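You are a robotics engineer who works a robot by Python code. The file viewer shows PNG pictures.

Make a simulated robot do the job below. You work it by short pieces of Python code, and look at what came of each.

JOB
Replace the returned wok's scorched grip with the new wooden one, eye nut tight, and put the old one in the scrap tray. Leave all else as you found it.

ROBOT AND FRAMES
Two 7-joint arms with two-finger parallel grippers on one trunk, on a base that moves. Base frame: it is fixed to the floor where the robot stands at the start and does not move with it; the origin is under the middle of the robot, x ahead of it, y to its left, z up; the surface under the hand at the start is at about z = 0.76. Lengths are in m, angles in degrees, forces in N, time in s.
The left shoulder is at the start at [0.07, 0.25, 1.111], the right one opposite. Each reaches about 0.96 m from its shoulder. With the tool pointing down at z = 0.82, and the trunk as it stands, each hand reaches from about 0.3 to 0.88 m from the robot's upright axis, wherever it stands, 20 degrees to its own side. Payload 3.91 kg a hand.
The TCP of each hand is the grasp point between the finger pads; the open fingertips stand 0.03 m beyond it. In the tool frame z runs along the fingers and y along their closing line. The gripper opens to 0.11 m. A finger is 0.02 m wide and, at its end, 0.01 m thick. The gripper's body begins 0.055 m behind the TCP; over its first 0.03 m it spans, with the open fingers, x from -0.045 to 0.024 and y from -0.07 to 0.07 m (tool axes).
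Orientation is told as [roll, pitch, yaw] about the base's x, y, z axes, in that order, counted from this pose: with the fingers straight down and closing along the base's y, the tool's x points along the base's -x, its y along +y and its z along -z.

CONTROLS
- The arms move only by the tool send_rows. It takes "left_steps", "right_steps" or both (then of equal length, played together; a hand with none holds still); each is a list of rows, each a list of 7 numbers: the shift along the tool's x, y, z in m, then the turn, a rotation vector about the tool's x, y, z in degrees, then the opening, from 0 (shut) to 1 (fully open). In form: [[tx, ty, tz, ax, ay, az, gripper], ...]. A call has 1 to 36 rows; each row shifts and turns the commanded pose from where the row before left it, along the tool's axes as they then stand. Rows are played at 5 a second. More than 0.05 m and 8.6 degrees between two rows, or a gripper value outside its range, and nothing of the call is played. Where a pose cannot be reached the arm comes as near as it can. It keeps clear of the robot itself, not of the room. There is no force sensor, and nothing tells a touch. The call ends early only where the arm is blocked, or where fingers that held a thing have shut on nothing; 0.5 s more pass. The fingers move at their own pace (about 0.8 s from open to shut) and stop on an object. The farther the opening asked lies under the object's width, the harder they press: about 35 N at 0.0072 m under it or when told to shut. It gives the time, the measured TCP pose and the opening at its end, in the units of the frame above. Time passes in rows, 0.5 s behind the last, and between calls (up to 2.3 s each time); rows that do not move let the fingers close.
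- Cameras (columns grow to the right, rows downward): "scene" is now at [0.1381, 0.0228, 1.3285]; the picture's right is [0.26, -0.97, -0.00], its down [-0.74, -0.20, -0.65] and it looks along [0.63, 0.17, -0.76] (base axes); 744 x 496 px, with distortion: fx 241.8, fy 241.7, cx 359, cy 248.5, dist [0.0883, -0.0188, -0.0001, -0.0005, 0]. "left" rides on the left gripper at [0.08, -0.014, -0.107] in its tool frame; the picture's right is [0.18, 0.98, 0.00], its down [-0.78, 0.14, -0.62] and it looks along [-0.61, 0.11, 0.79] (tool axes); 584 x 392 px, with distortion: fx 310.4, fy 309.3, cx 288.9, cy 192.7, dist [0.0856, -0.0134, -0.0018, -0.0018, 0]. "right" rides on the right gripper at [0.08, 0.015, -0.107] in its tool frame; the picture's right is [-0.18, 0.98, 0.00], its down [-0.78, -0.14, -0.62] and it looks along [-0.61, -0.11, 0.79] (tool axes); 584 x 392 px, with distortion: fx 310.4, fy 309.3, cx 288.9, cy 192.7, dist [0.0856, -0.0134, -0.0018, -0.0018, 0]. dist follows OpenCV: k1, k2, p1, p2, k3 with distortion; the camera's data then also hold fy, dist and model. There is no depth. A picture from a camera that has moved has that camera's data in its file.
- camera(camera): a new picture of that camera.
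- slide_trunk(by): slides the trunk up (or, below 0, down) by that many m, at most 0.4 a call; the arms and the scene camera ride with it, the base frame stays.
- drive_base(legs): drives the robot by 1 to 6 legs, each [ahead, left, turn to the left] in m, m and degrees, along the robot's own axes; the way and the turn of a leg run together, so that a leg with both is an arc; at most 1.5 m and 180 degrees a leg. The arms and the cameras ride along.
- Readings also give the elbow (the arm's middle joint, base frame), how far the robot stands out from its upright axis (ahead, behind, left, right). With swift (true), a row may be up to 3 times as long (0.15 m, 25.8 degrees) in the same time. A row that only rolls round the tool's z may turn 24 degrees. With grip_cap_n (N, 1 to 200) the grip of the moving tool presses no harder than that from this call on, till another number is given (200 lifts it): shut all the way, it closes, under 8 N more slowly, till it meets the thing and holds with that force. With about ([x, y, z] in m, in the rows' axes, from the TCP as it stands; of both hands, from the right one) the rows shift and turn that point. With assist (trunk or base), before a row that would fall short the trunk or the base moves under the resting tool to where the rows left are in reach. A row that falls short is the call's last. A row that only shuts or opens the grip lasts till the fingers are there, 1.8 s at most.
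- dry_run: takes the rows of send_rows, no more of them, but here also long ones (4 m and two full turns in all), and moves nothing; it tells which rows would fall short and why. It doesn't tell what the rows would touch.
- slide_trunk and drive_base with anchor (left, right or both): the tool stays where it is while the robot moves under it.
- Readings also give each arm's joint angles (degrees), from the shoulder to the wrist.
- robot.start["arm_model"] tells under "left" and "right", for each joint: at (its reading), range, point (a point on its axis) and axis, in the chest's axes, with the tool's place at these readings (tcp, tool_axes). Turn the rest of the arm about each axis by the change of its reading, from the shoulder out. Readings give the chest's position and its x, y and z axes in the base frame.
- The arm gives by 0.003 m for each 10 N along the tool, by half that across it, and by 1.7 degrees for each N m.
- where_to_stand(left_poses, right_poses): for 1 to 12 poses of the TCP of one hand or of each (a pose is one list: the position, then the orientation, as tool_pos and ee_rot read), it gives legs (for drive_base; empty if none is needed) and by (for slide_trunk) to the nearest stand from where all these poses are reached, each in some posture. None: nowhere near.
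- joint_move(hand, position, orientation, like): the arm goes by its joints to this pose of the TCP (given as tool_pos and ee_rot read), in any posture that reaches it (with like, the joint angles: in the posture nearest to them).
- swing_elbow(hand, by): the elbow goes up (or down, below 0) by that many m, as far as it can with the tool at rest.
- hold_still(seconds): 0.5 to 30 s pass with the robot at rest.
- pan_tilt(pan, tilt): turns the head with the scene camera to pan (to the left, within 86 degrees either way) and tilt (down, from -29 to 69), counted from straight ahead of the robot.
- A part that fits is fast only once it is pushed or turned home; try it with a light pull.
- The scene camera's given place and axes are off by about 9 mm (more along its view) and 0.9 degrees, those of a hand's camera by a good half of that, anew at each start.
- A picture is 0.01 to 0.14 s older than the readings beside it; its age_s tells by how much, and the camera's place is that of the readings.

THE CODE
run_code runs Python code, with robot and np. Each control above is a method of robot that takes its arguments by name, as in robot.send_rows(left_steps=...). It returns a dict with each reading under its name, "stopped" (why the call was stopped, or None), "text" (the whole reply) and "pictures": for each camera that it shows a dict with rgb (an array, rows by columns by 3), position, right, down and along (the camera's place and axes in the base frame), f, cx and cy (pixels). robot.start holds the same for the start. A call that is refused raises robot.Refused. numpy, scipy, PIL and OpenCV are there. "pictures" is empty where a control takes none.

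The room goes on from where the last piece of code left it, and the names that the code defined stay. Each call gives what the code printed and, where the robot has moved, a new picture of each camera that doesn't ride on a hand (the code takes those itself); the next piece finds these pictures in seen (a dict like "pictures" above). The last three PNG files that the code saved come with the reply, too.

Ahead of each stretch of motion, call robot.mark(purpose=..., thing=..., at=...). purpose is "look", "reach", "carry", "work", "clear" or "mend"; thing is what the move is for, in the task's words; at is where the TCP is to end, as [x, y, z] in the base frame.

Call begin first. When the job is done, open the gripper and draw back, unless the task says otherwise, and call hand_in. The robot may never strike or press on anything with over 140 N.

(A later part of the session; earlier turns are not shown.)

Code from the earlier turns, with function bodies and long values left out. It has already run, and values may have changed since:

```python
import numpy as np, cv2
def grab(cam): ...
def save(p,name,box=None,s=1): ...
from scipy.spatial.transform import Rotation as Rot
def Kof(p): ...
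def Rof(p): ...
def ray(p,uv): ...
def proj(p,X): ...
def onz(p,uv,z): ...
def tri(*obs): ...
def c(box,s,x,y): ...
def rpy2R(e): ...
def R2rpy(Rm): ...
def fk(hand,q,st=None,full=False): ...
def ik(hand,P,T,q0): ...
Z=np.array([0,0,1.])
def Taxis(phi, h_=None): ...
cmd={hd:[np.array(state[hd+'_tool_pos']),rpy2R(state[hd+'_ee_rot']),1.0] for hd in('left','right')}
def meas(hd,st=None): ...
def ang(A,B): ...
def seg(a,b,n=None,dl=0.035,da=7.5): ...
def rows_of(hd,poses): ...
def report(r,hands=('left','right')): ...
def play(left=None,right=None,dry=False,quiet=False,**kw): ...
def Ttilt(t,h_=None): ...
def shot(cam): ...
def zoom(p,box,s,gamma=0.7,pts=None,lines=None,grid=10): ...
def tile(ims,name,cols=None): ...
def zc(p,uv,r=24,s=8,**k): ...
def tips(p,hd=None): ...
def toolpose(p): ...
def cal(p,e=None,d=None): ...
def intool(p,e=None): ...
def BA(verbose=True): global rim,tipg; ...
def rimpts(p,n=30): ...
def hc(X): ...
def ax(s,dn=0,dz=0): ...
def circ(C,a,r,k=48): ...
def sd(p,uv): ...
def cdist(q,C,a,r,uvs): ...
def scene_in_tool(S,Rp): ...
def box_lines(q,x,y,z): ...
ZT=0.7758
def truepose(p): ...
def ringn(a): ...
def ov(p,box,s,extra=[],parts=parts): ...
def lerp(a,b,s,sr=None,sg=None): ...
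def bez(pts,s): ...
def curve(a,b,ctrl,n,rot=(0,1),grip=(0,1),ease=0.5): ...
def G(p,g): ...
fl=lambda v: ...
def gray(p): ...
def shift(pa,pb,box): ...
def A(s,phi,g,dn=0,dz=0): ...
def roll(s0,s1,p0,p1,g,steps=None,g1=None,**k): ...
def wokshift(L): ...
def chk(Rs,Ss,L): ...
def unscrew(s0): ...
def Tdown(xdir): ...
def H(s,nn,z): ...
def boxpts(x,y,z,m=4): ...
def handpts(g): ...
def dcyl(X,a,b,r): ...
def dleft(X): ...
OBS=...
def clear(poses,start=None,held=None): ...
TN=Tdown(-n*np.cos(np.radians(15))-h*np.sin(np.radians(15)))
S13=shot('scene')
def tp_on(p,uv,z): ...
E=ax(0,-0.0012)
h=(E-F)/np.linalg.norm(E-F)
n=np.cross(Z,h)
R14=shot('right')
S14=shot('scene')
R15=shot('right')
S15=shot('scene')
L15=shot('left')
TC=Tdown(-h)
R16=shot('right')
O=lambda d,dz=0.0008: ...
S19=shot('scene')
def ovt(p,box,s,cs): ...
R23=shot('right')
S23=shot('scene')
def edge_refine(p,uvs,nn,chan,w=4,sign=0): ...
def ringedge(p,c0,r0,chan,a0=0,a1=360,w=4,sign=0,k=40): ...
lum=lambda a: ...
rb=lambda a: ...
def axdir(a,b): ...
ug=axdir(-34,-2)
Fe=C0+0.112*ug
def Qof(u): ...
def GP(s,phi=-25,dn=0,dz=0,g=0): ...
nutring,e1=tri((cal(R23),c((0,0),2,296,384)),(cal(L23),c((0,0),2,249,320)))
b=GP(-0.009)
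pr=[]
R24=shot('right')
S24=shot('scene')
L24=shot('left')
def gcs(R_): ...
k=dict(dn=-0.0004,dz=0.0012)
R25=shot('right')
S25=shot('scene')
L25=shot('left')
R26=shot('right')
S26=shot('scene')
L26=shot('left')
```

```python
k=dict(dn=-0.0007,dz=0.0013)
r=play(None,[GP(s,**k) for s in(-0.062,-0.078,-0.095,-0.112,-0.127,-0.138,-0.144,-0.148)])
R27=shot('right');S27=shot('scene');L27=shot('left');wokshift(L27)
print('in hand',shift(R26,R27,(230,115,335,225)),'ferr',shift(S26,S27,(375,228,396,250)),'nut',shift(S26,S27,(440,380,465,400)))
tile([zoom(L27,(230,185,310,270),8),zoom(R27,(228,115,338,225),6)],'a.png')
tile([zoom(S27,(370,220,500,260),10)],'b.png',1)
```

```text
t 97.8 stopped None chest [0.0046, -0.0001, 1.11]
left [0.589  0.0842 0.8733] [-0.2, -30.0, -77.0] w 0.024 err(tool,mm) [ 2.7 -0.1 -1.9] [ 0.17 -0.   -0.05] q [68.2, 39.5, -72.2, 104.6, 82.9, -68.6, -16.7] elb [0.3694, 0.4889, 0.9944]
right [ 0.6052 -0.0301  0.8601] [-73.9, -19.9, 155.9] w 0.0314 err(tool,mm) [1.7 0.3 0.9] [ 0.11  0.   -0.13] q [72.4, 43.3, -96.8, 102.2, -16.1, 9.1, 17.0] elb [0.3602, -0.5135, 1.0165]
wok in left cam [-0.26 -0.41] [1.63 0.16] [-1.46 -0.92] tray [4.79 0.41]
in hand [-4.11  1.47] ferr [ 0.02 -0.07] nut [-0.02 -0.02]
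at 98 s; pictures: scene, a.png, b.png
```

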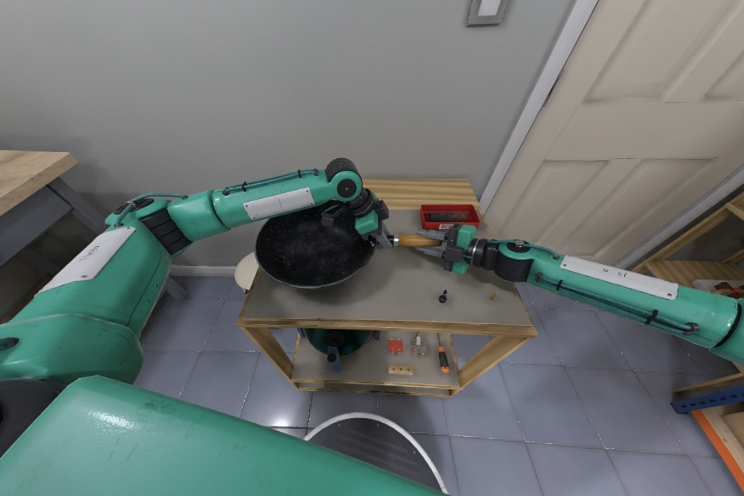

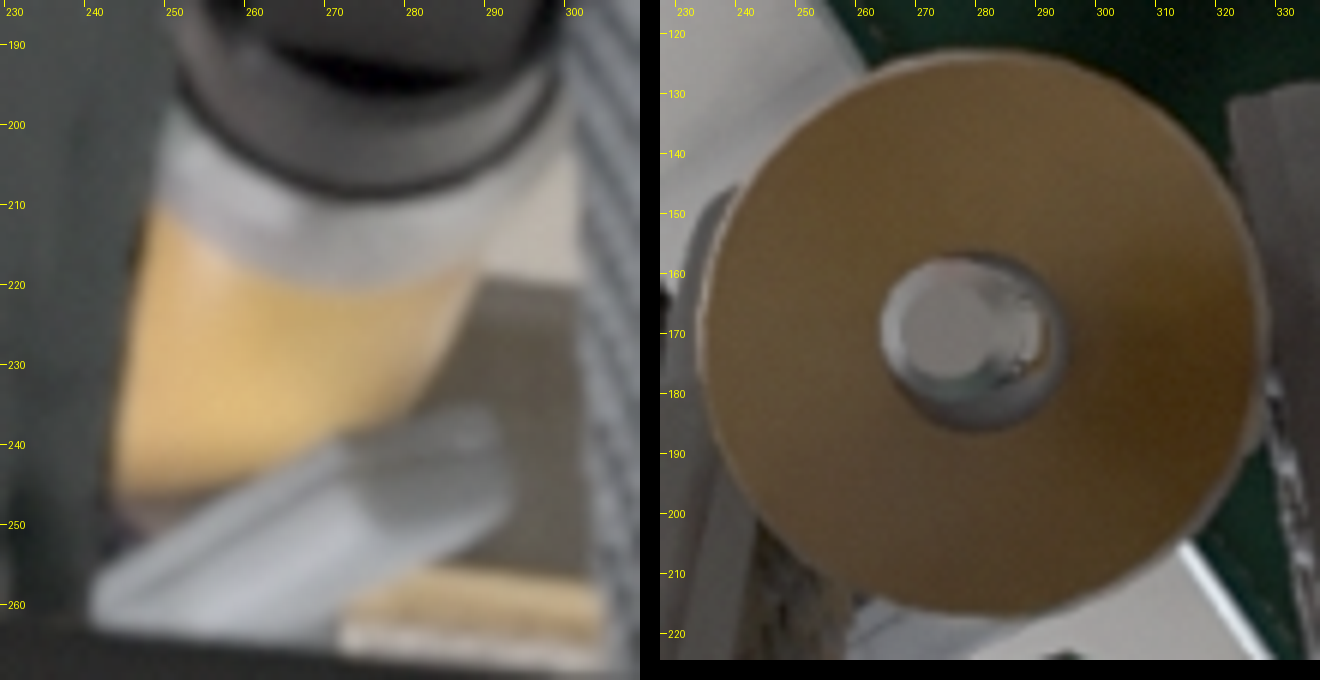

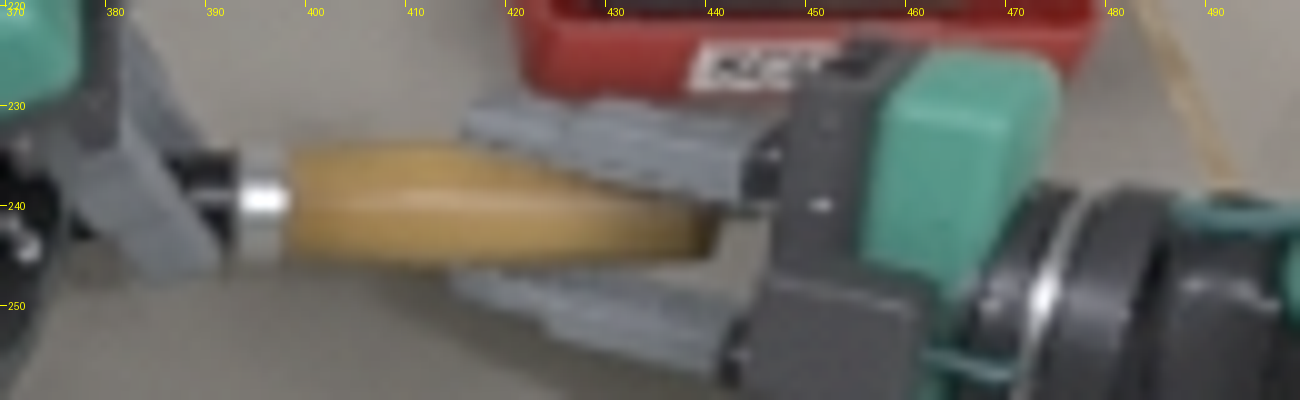

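```python
capc,e2=tri((cal(R23),c((240,20),4,322,920)),(cal(R24),c((0,0),2,822.5,146)),(cal(S23),c((435,220),10,250,373)));print('cap',hc(capc),e2)
OBS['handle']=lambda X:np.minimum(dcyl(X,ax(-.2),ax(-.035),.0165),dcyl(X,ax(-.2),ax(-.0205),.003))
def dtray(X):
    s=(X-E)@h;m=(X-E)@n;return np.linalg.norm(np.maximum(np.c_[np.abs(s-.028)-.087,np.abs(m-.164)-.046,X[:,2]-.81],0),axis=1)
OBS['tray']=dtray
CAPP=np.r_[capc[:2],ZT]
a0=G(cmd['right'],0.42);a1=[a0[0]+0.015*h,a0[1],0.5];a2=[a0[0]+0.042*h,a0[1],0.5]
Cp=[CAPP+0.048*Z,TC,0.42];print(ang(a0[1],TC))
pr=[a0,a1,a2]+curve(a2,Cp,[H(0.075,-0.01,0.865),H(0.06,0,0.88),CAPP+0.11*Z],17,ease=0.0,grip=(.5,1))
clear(pr[1:],a0);r=play(None,pr,dry=True)
```

```text
cap [0.0365 0.0066 0.7835] [0.0003, 0.0001, 0.0003]
149.7088366804478
{('handle', 'fing'): (0.0064, 0), ('handle', 'body'): (0.022, 0), ('cap', 'fing'): (0.0133, 18), ('table', 'fing'): (0.018, 18)} max step 0.027 8.8
every row is in reach
at 98 s; pictures: scene
```

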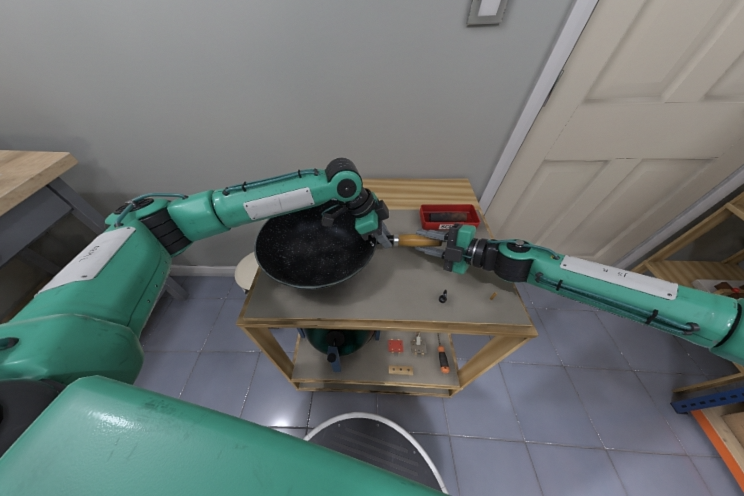

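```python
a3=[a0[0]+0.068*h,a0[1],0.5]
pr=[a0,a1,a2,a3]+curve(a3,Cp,[H(0.075,-0.01,0.865),H(0.05,0,0.88),CAPP+0.11*Z],18,ease=0.0,grip=(.5,1))
clear(pr[1:],a0)
robot.mark(purpose='reach',thing="brass end cap of the grip",at=fl(CAPP+0.029*Z))
r=play(None,pr)
R28=shot('right');S28=shot('scene');L28=shot('left');wokshift(L28)
ov(R28,(60,0,400,220),4,[circ(capc,Z,.0035),circ(CAPP,Z,.0145)],[(-.023,.003),(-.037,.003),(-.037,.014)]).save('a.png')
tile([zoom(S28,(370,220,500,270),10)],'b.png',1)
```

```text
{('handle', 'fing'): (0.0064, 0), ('handle', 'body'): (0.022, 0), ('cap', 'fing'): (0.0133, 20), ('table', 'fing'): (0.018, 20)} max step 0.027 8.3
t 103.1 stopped None chest [0.0048, 0.0006, 1.1103]
left [0.5879 0.0823 0.8738] [-0.1, -30.2, -77.1] w 0.024 err(tool,mm) [ 1.  -1.6 -1.5] [ 0.12 -0.2   0.04] q [68.2, 39.4, -72.2, 104.5, 82.8, -68.4, -16.7] elb [0.3721, 0.4894, 0.9993]
right [ 0.6419 -0.1323  0.8231] [0.0, -0.2, -77.7] w 0.0462 err(tool,mm) [1.8 0.4 0.7] [ 0.   -0.2   0.07] q [97.0, 26.7, -114.7, 87.0, -82.5, 68.8, -44.7] elb [0.4349, -0.4123, 1.1477]
wok in left cam [-0.38 -0.09] [1.08 0.72] [ 0.83 -0.69] tray [5.57 0.13]
at 103 s; pictures: scene, a.png, b.png
```

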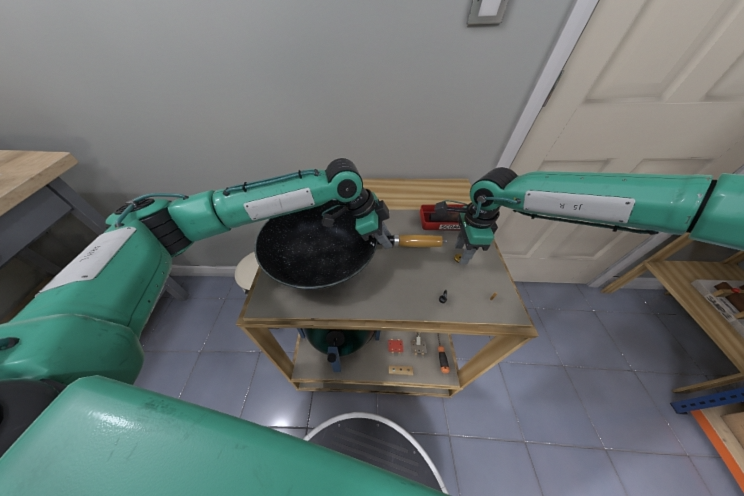

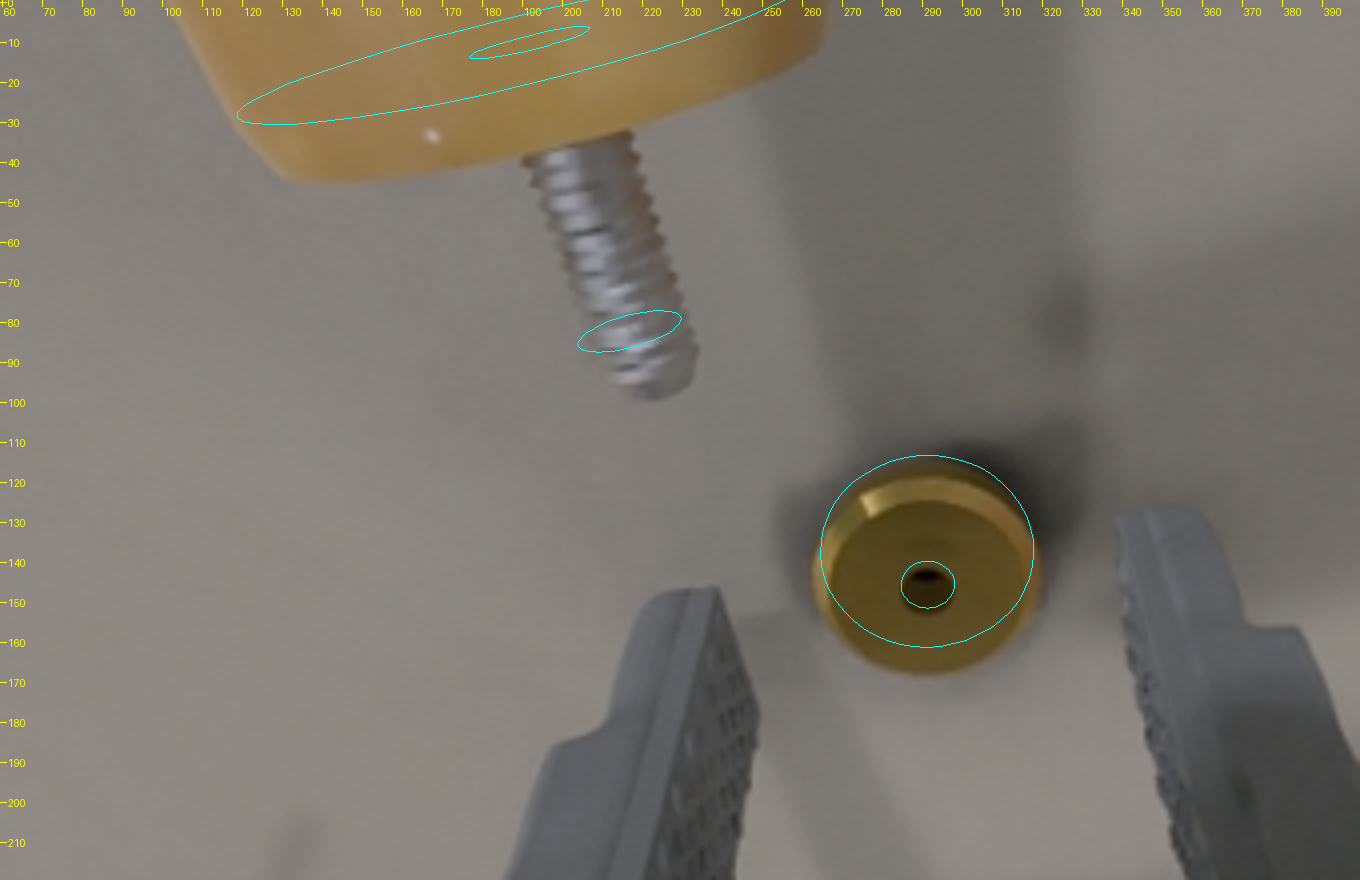

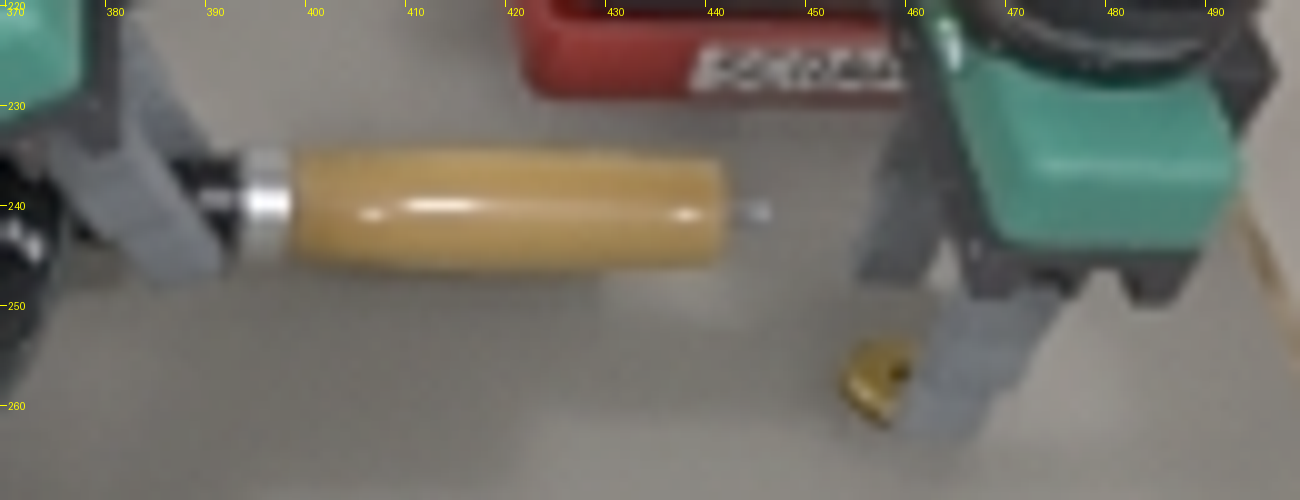

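```python
d0=tp_on(R16,(291.8,165),0.0215);d=tp_on(R28,(291.3,147.2),0.0402);print(d0,d)
CG2=[cmd['right'][0]+TC@np.array([d[0]-d0[0],d[1]-d0[1],0.0183]),TC,0.36]
r=play(None,[lerp(cmd['right'],CG2,s) for s in(.4,.8,1)]+[G(CG2,0)])
R29=shot('right')
print(shift(R16,R29,(275,150,310,180)))
tile([zoom(p,(225,110,360,205),5) for p in(R16,R29)],'a.png')
```

```text
[-0.0008 -0.      0.0215] [-0.0019 -0.0003  0.0402]
t 105.1 stopped None chest [0.0048, 0.0006, 1.1103]
left [0.5879 0.0822 0.8738] [-0.1, -30.2, -77.1] w 0.024 err(tool,mm) [ 1.  -1.6 -1.5] [ 0.12 -0.2   0.04] q [68.2, 39.3, -72.2, 104.6, 82.8, -68.4, -16.6] elb [0.3721, 0.4894, 0.9993]
right [ 0.6411 -0.1332  0.8058] [-0.1, -0.1, -77.8] w 0.0285 err(tool,mm) [ 2.1 -0.3 -0.3] [ 0.1  -0.1   0.17] q [95.4, 26.4, -115.2, 86.1, -83.4, 67.7, -44.9] elb [0.4352, -0.4144, 1.1355]
[-0.05 -1.25]
at 105 s; pictures: scene, a.png
```

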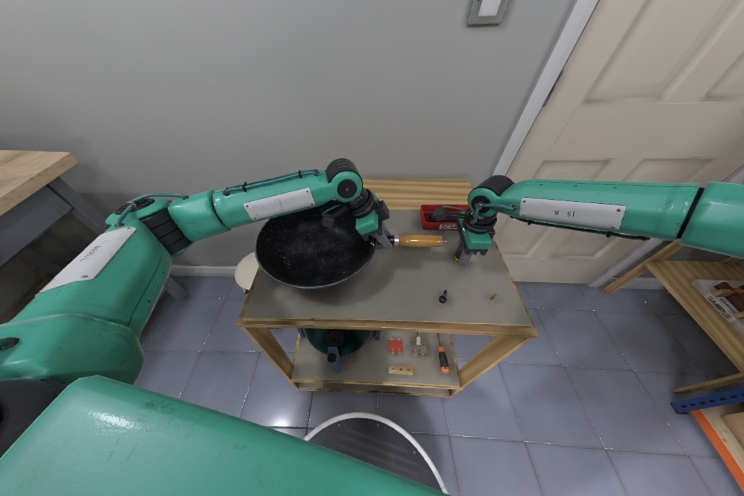

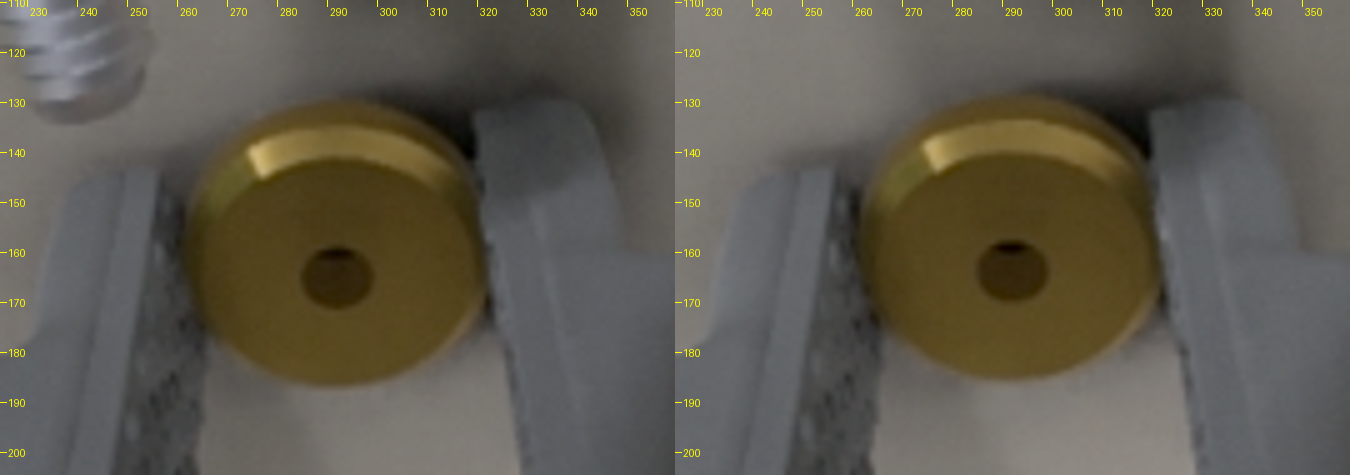

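```python
robot.mark(purpose='carry',thing="brass end cap of the grip",at=fl(ax(-0.004)))
OBS.pop('cap')
a=[cmd['right'][0]+0.008*Z,TC,0]
pr=[a]+curve(a,A(0.024,90,0,dn=0.0,dz=-0.0002),[H(0.038,0.003,0.862)],12,rot=(0.0,.93))
clear([G(p,.26) for p in pr[1:]],G(a,.26))
r=play(None,pr)
R30=shot('right');S30=shot('scene');L30=shot('left');wokshift(L30)
print('cap',shift(R15,R30,(270,150,315,188)),'ferrule',shift(R15,R30,(260,25,320,48)),'rodroot',shift(R15,R30,(282,116,300,127)))
print('scene: hand',shift(S15,S30,(455,228,505,265)),'left hand',shift(S15,S30,(355,210,397,250)))
tile([zoom(p,(250,25,335,195),7) for p in(R15,R30)],'a.png')
tile([zoom(p,(420,228,490,252),16) for p in(S15,S30)],'b.png',1)
tile([zoom(p,(230,215,285,270),12) for p in(L15,L30)],'c.png')
```

```text
{('table', 'fing'): (0.0089, 0), ('handle', 'fing'): (0.0186, 11), ('table', 'wrist'): (0.0243, 11), ('table', 'body'): (0.0343, 11)} max step 0.007 8.1
t 108.2 stopped None chest [0.0046, 0.0002, 1.1108]
left [0.5879 0.0819 0.8737] [-0.1, -30.0, -77.1] w 0.024 err(tool,mm) [ 0.8 -1.7 -1.3] [0.12 0.   0.04] q [68.1, 39.3, -72.2, 104.5, 82.8, -68.4, -16.7] elb [0.3721, 0.4894, 0.9993]
right [ 0.632  -0.1243  0.8538] [69.1, 89.8, -8.9] w 0.0285 err(tool,mm) [-1.3 -0.9 -0.8] [-0.37 -0.07 -0.19] q [57.6, 37.8, -72.8, 70.4, -18.8, 71.3, -102.8] elb [0.3477, -0.4821, 0.9426]
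wok in left cam [-0.34 -0.11] [1.39 0.71] [ 0.87 -0.7 ] tray [5.66 0.16]
cap [-0.1  -1.33] ferrule [-0.98 -0.33] rodroot [ 0.88 -0.97]
scene: hand [0.22 0.29] left hand [-0.2  -0.18]
at 108 s; pictures: scene, a.png, b.png, c.png
```

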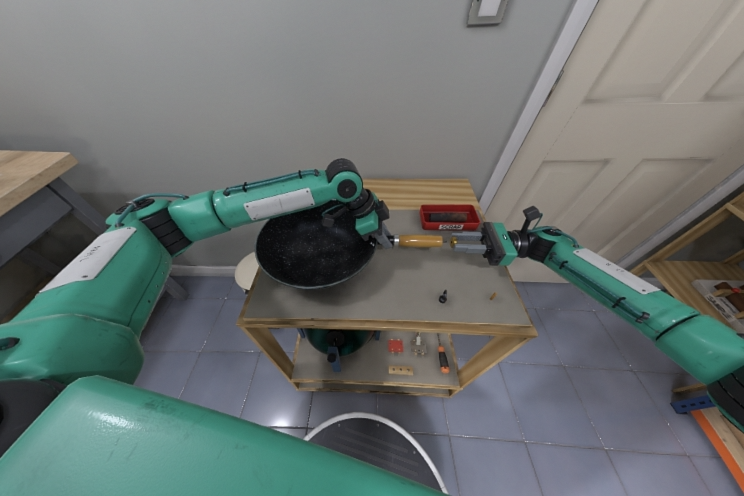

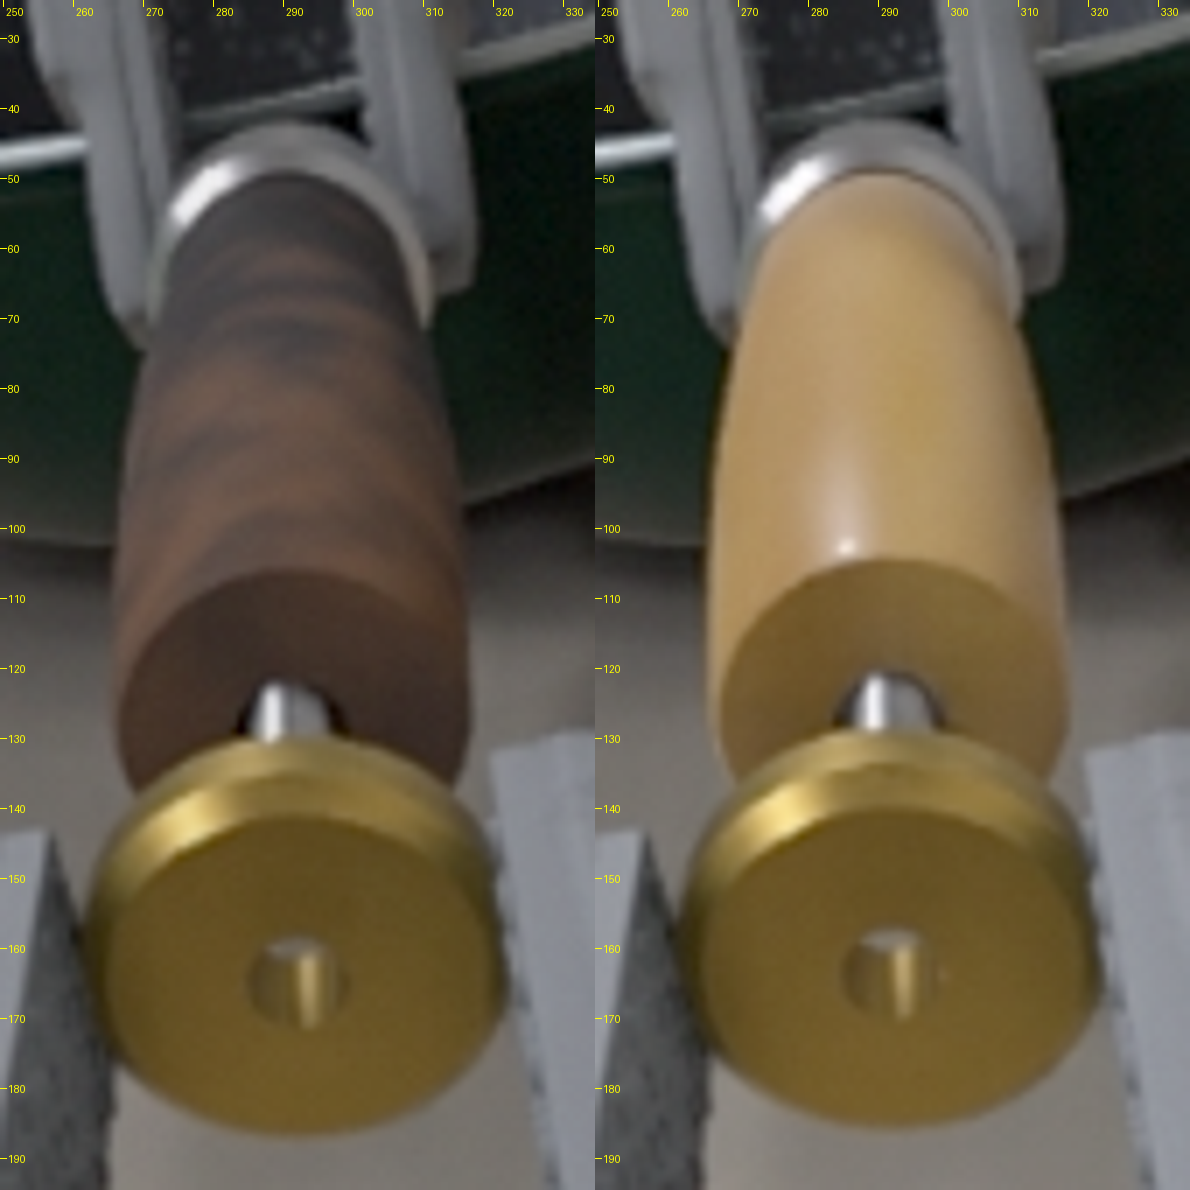

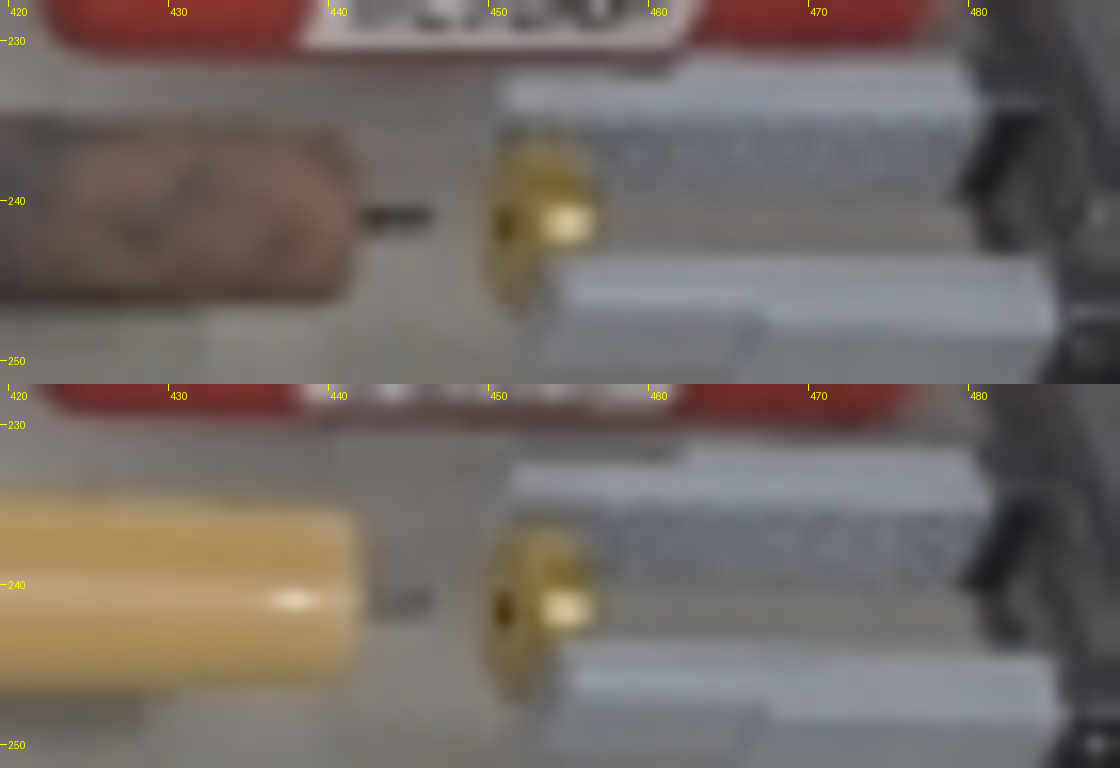

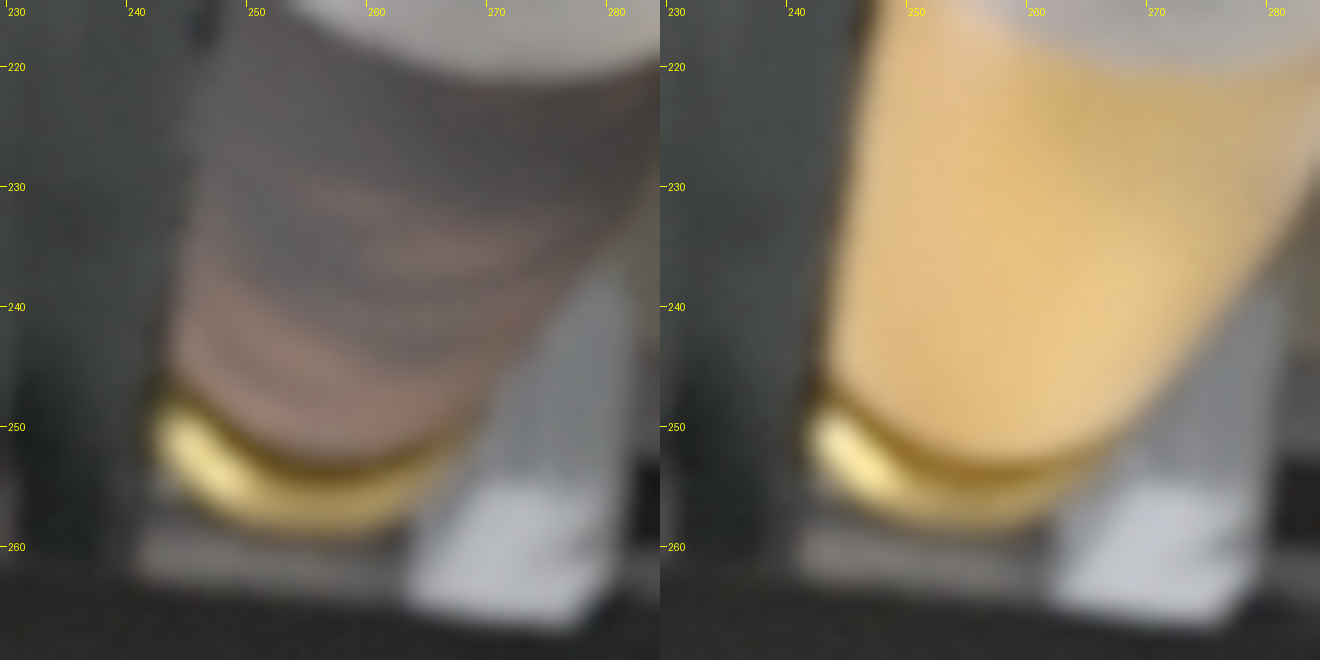

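```python
k=dict(dn=0.0002,dz=0.0001)
r=play(None,[A(s,90,0,**k) for s in(0.018,0.012,0.008,0.004,0.000)])
R31=shot('right');S31=shot('scene');L31=shot('left');wokshift(L31)
print('cap',shift(R30,R31,(270,172,315,190)),'left hand',shift(S30,S31,(355,210,397,250)))
tile([zoom(p,(250,95,335,195),7) for p in(R30,R31)],'a.png')
tile([zoom(p,(420,228,490,252),16) for p in(S14,S31)],'b.png',1)
```

```text
t 109.6 stopped None chest [0.0046, 0.0002, 1.1108]
left [0.588  0.0819 0.8737] [-0.1, -30.0, -77.1] w 0.024 err(tool,mm) [ 0.7 -1.6 -1.3] [0.12 0.   0.04] q [68.1, 39.3, -72.2, 104.5, 82.7, -68.4, -16.6] elb [0.3721, 0.4894, 0.9993]
right [ 0.6285 -0.0988  0.854 ] [46.8, 89.6, -31.0] w 0.0285 err(tool,mm) [-1.4  0.9  0.9] [-0.17 -0.27 -0.29] q [57.3, 36.4, -72.8, 72.0, -19.6, 68.5, -102.0] elb [0.3529, -0.4737, 0.9371]
wok in left cam [-0.35 -0.09] [0.89 0.59] [ 0.83 -0.72] tray [5.42 0.17]
cap [-0.16 -0.03] left hand [ 0.08 -0.02]
at 110 s; pictures: scene, a.png, b.png
```

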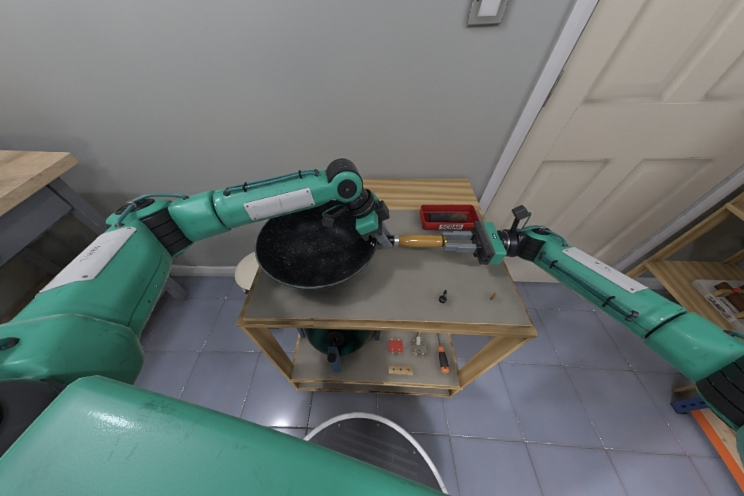

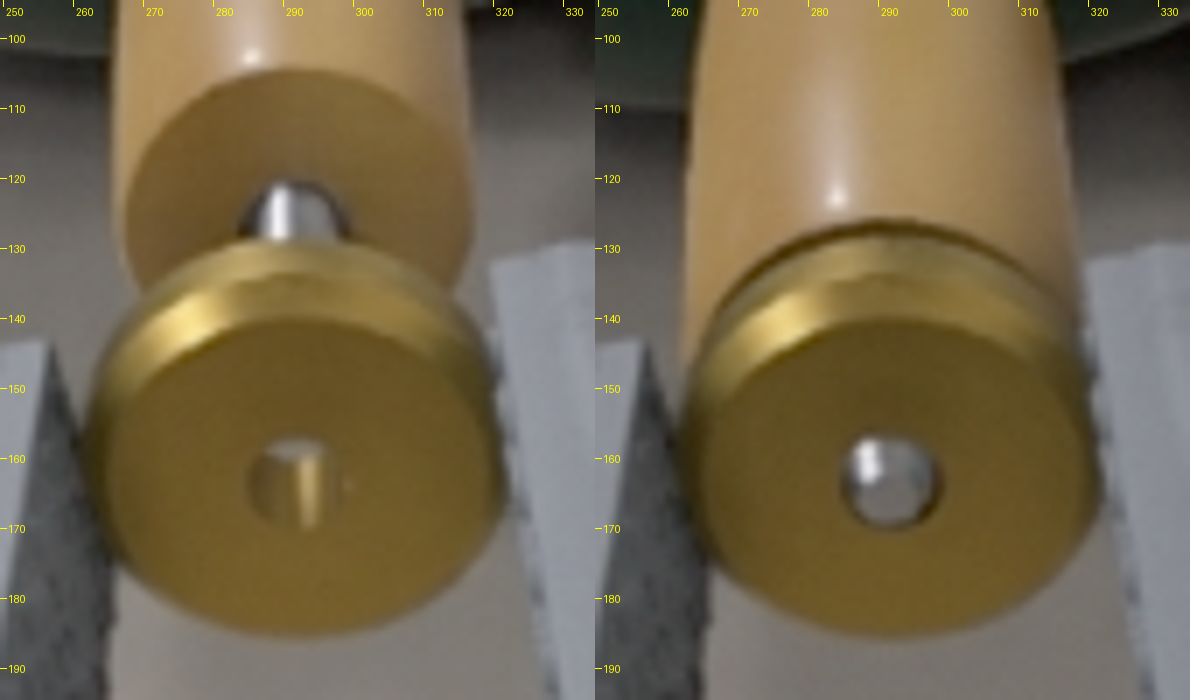

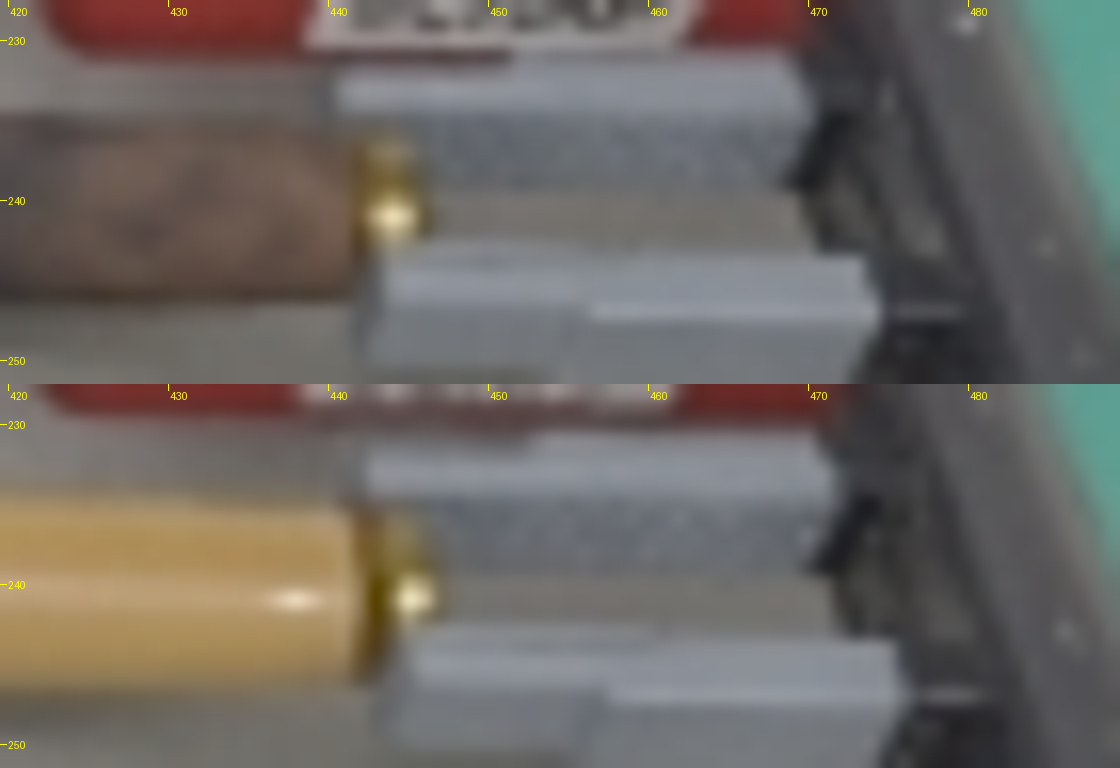

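```python
robot.mark(purpose='work',thing="brass end cap of the grip",at=fl(ax(-0.005)))
r=play(None,[A(s,90,0,**k) for s in(-0.003,-0.0055)])
R32=shot('right');S32=shot('scene');L32=shot('left');wokshift(L32)
print('cap',shift(R30,R32,(270,175,315,190)),'left hand',shift(S30,S32,(355,210,397,250)))
tile([zoom(p,(250,40,335,195),7) for p in(R14,R32)],'a.png')
tile([zoom(p,(385,228,490,252),12) for p in(S14,S32)],'b.png',1)
NUT2=np.r_[nutring[:2],ZT];print(hc(NUT2))
tile([ov(L32,(90,115,170,195),8,[circ(nutring,TN[:,1],.0116),circ(NUT2,Z,.009)],[]),ov(R23,(120,165,200,245),8,[circ(nutring,TN[:,1],.0116),circ(NUT2,Z,.009)],[])],'c.png')
```

```text
t 110.2 stopped None chest [0.0046, -0.0002, 1.1108]
left [0.588  0.0819 0.8737] [-0.1, -30.0, -77.1] w 0.024 err(tool,mm) [ 0.7 -1.6 -1.3] [0.12 0.   0.04] q [68.1, 39.4, -72.2, 104.5, 82.8, -68.4, -16.7] elb [0.3688, 0.4892, 1.0]
right [ 0.6282 -0.0965  0.856 ] [52.9, 89.8, -25.2] w 0.0285 err(tool,mm) [ 0.6  1.1 -2.3] [-0.47 -0.12 -0.16] q [57.3, 36.2, -72.8, 72.3, -19.8, 68.1, -101.9] elb [0.354, -0.4716, 0.9376]
wok in left cam [-0.37 -0.1 ] [0.97 0.61] [ 0.68 -0.73] tray [5.45 0.13]
cap [-0.18 -0.09] left hand [-0.14 -0.05]
[-0.0358 -0.1277  0.7758]
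at 110 s; pictures: scene, a.png, b.png, c.png
```

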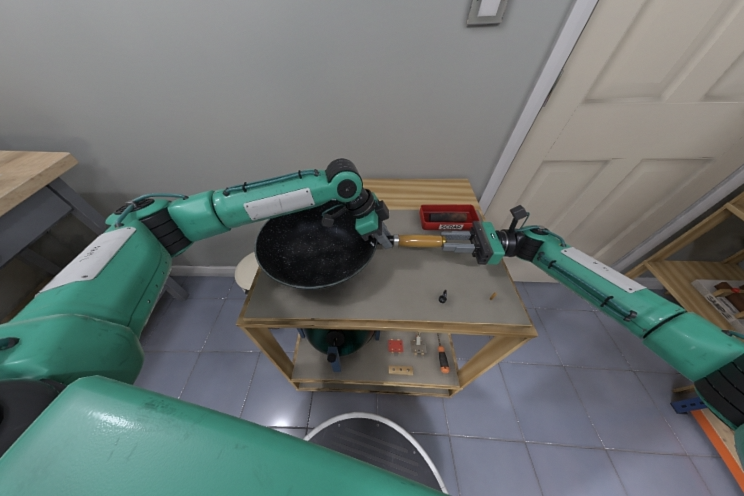

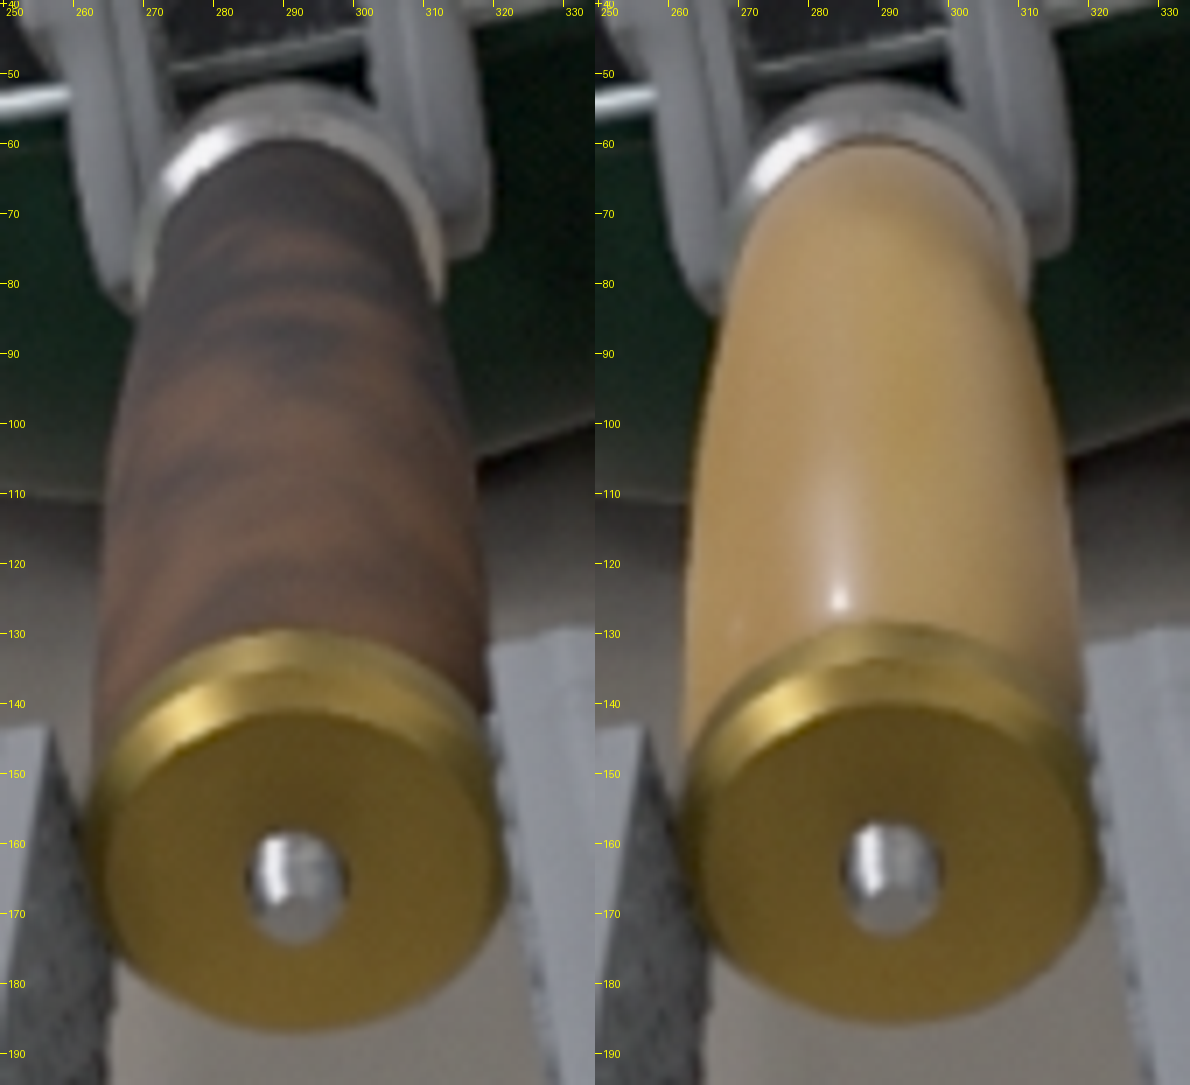

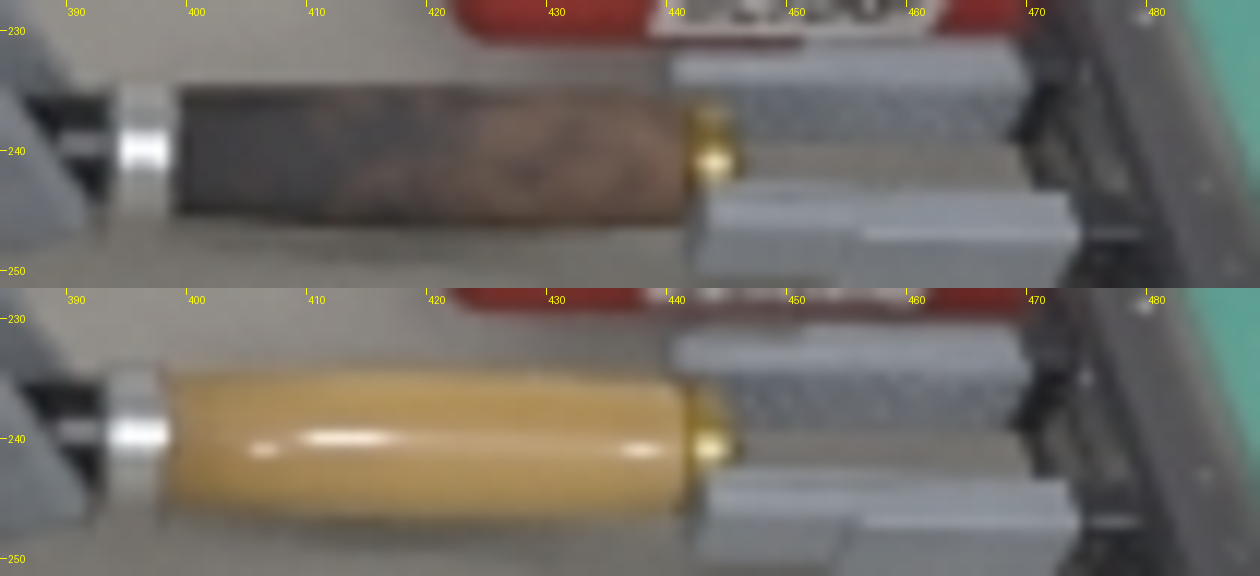

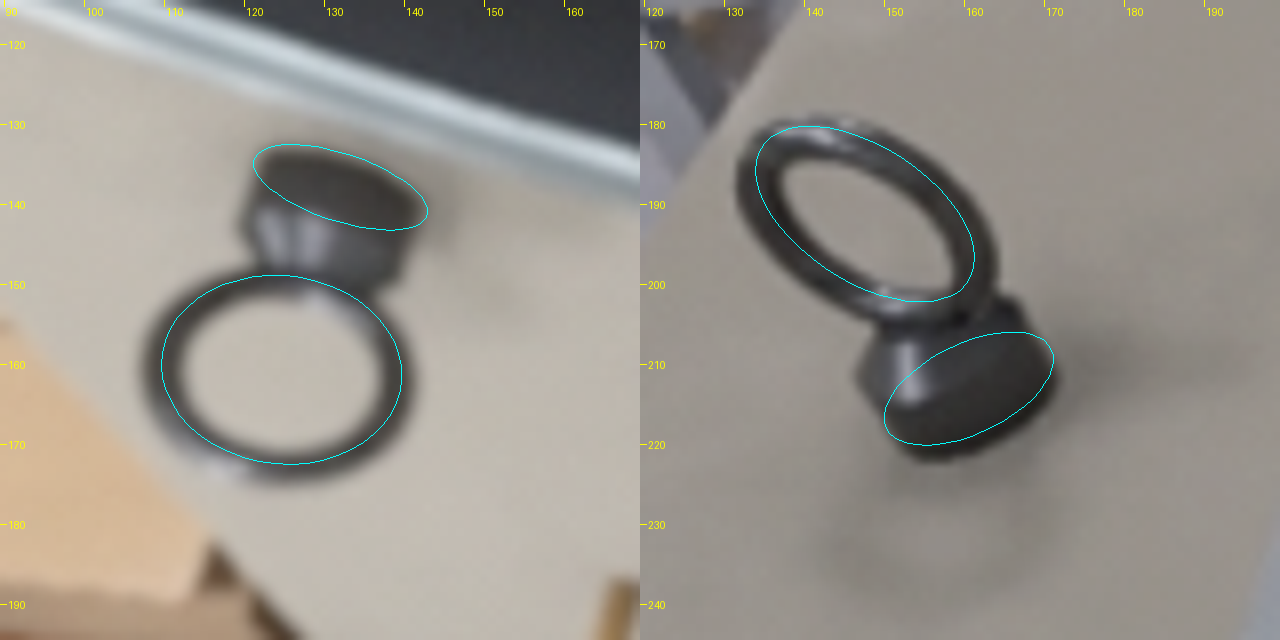

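```python
TN2=Rot.from_rotvec([0,0,0.5],degrees=True).as_matrix()@TN
a0=G(cmd['right'],0.36);a1=A(0.004,90,0.4);a2=A(0.02,90,0.4)
Np=[NUT2+0.074*Z,TN2,0.28]
pr=[a0,a1,a2]+curve(a2,Np,[ax(0.06,-0.01,0.04),NUT2+0.16*Z],15,ease=0.2,grip=(.5,1))
clear(pr[1:],a0)
robot.mark(purpose='reach',thing="eye nut",at=fl(NUT2+0.045*Z))
r=play(None,pr)
R33=shot('right');S33=shot('scene');L33=shot('left');wokshift(L33)
exn=[circ(nutring,TN2[:,1],.0116),circ(NUT2,Z,.009)]
tile([ov(R33,(240,80,345,190),7,exn,[]),ov(L33,(70,115,170,225),7,exn,[])],'a.png')
tile([zoom(p,(385,228,490,252),12) for p in(S13,S33)],'b.png',1)
```

```text
{('handle', 'fing'): (0.0049, 0), ('table', 'body'): (0.0345, 1), ('table', 'wrist'): (0.0245, 0), ('nut', 'fing'): (0.0038, 16)} max step 0.016 7.5
t 114.7 stopped None chest [0.0044, -0.0006, 1.1124]
left [0.588  0.0818 0.8737] [0.0, -30.1, -77.2] w 0.024 err(tool,mm) [ 0.7 -1.6 -1.2] [ 0.07 -0.1   0.13] q [68.0, 39.3, -72.2, 104.4, 82.8, -68.3, -16.8] elb [0.3712, 0.4851, 0.9973]
right [ 0.4948 -0.0917  0.8498] [-0.1, 0.0, -2.0] w 0.0308 err(tool,mm) [0.4 0.6 0. ] [0.1 0.  0.1] q [90.0, 32.5, -100.9, 113.7, -94.7, 80.2, -96.4] elb [0.4173, -0.4505, 1.1082]
wok in left cam [-0.47  0.01] [0.78 0.86] [-1.51 -0.2 ] tray [ 5.88 -0.24]
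at 115 s; pictures: scene, a.png, b.png
```

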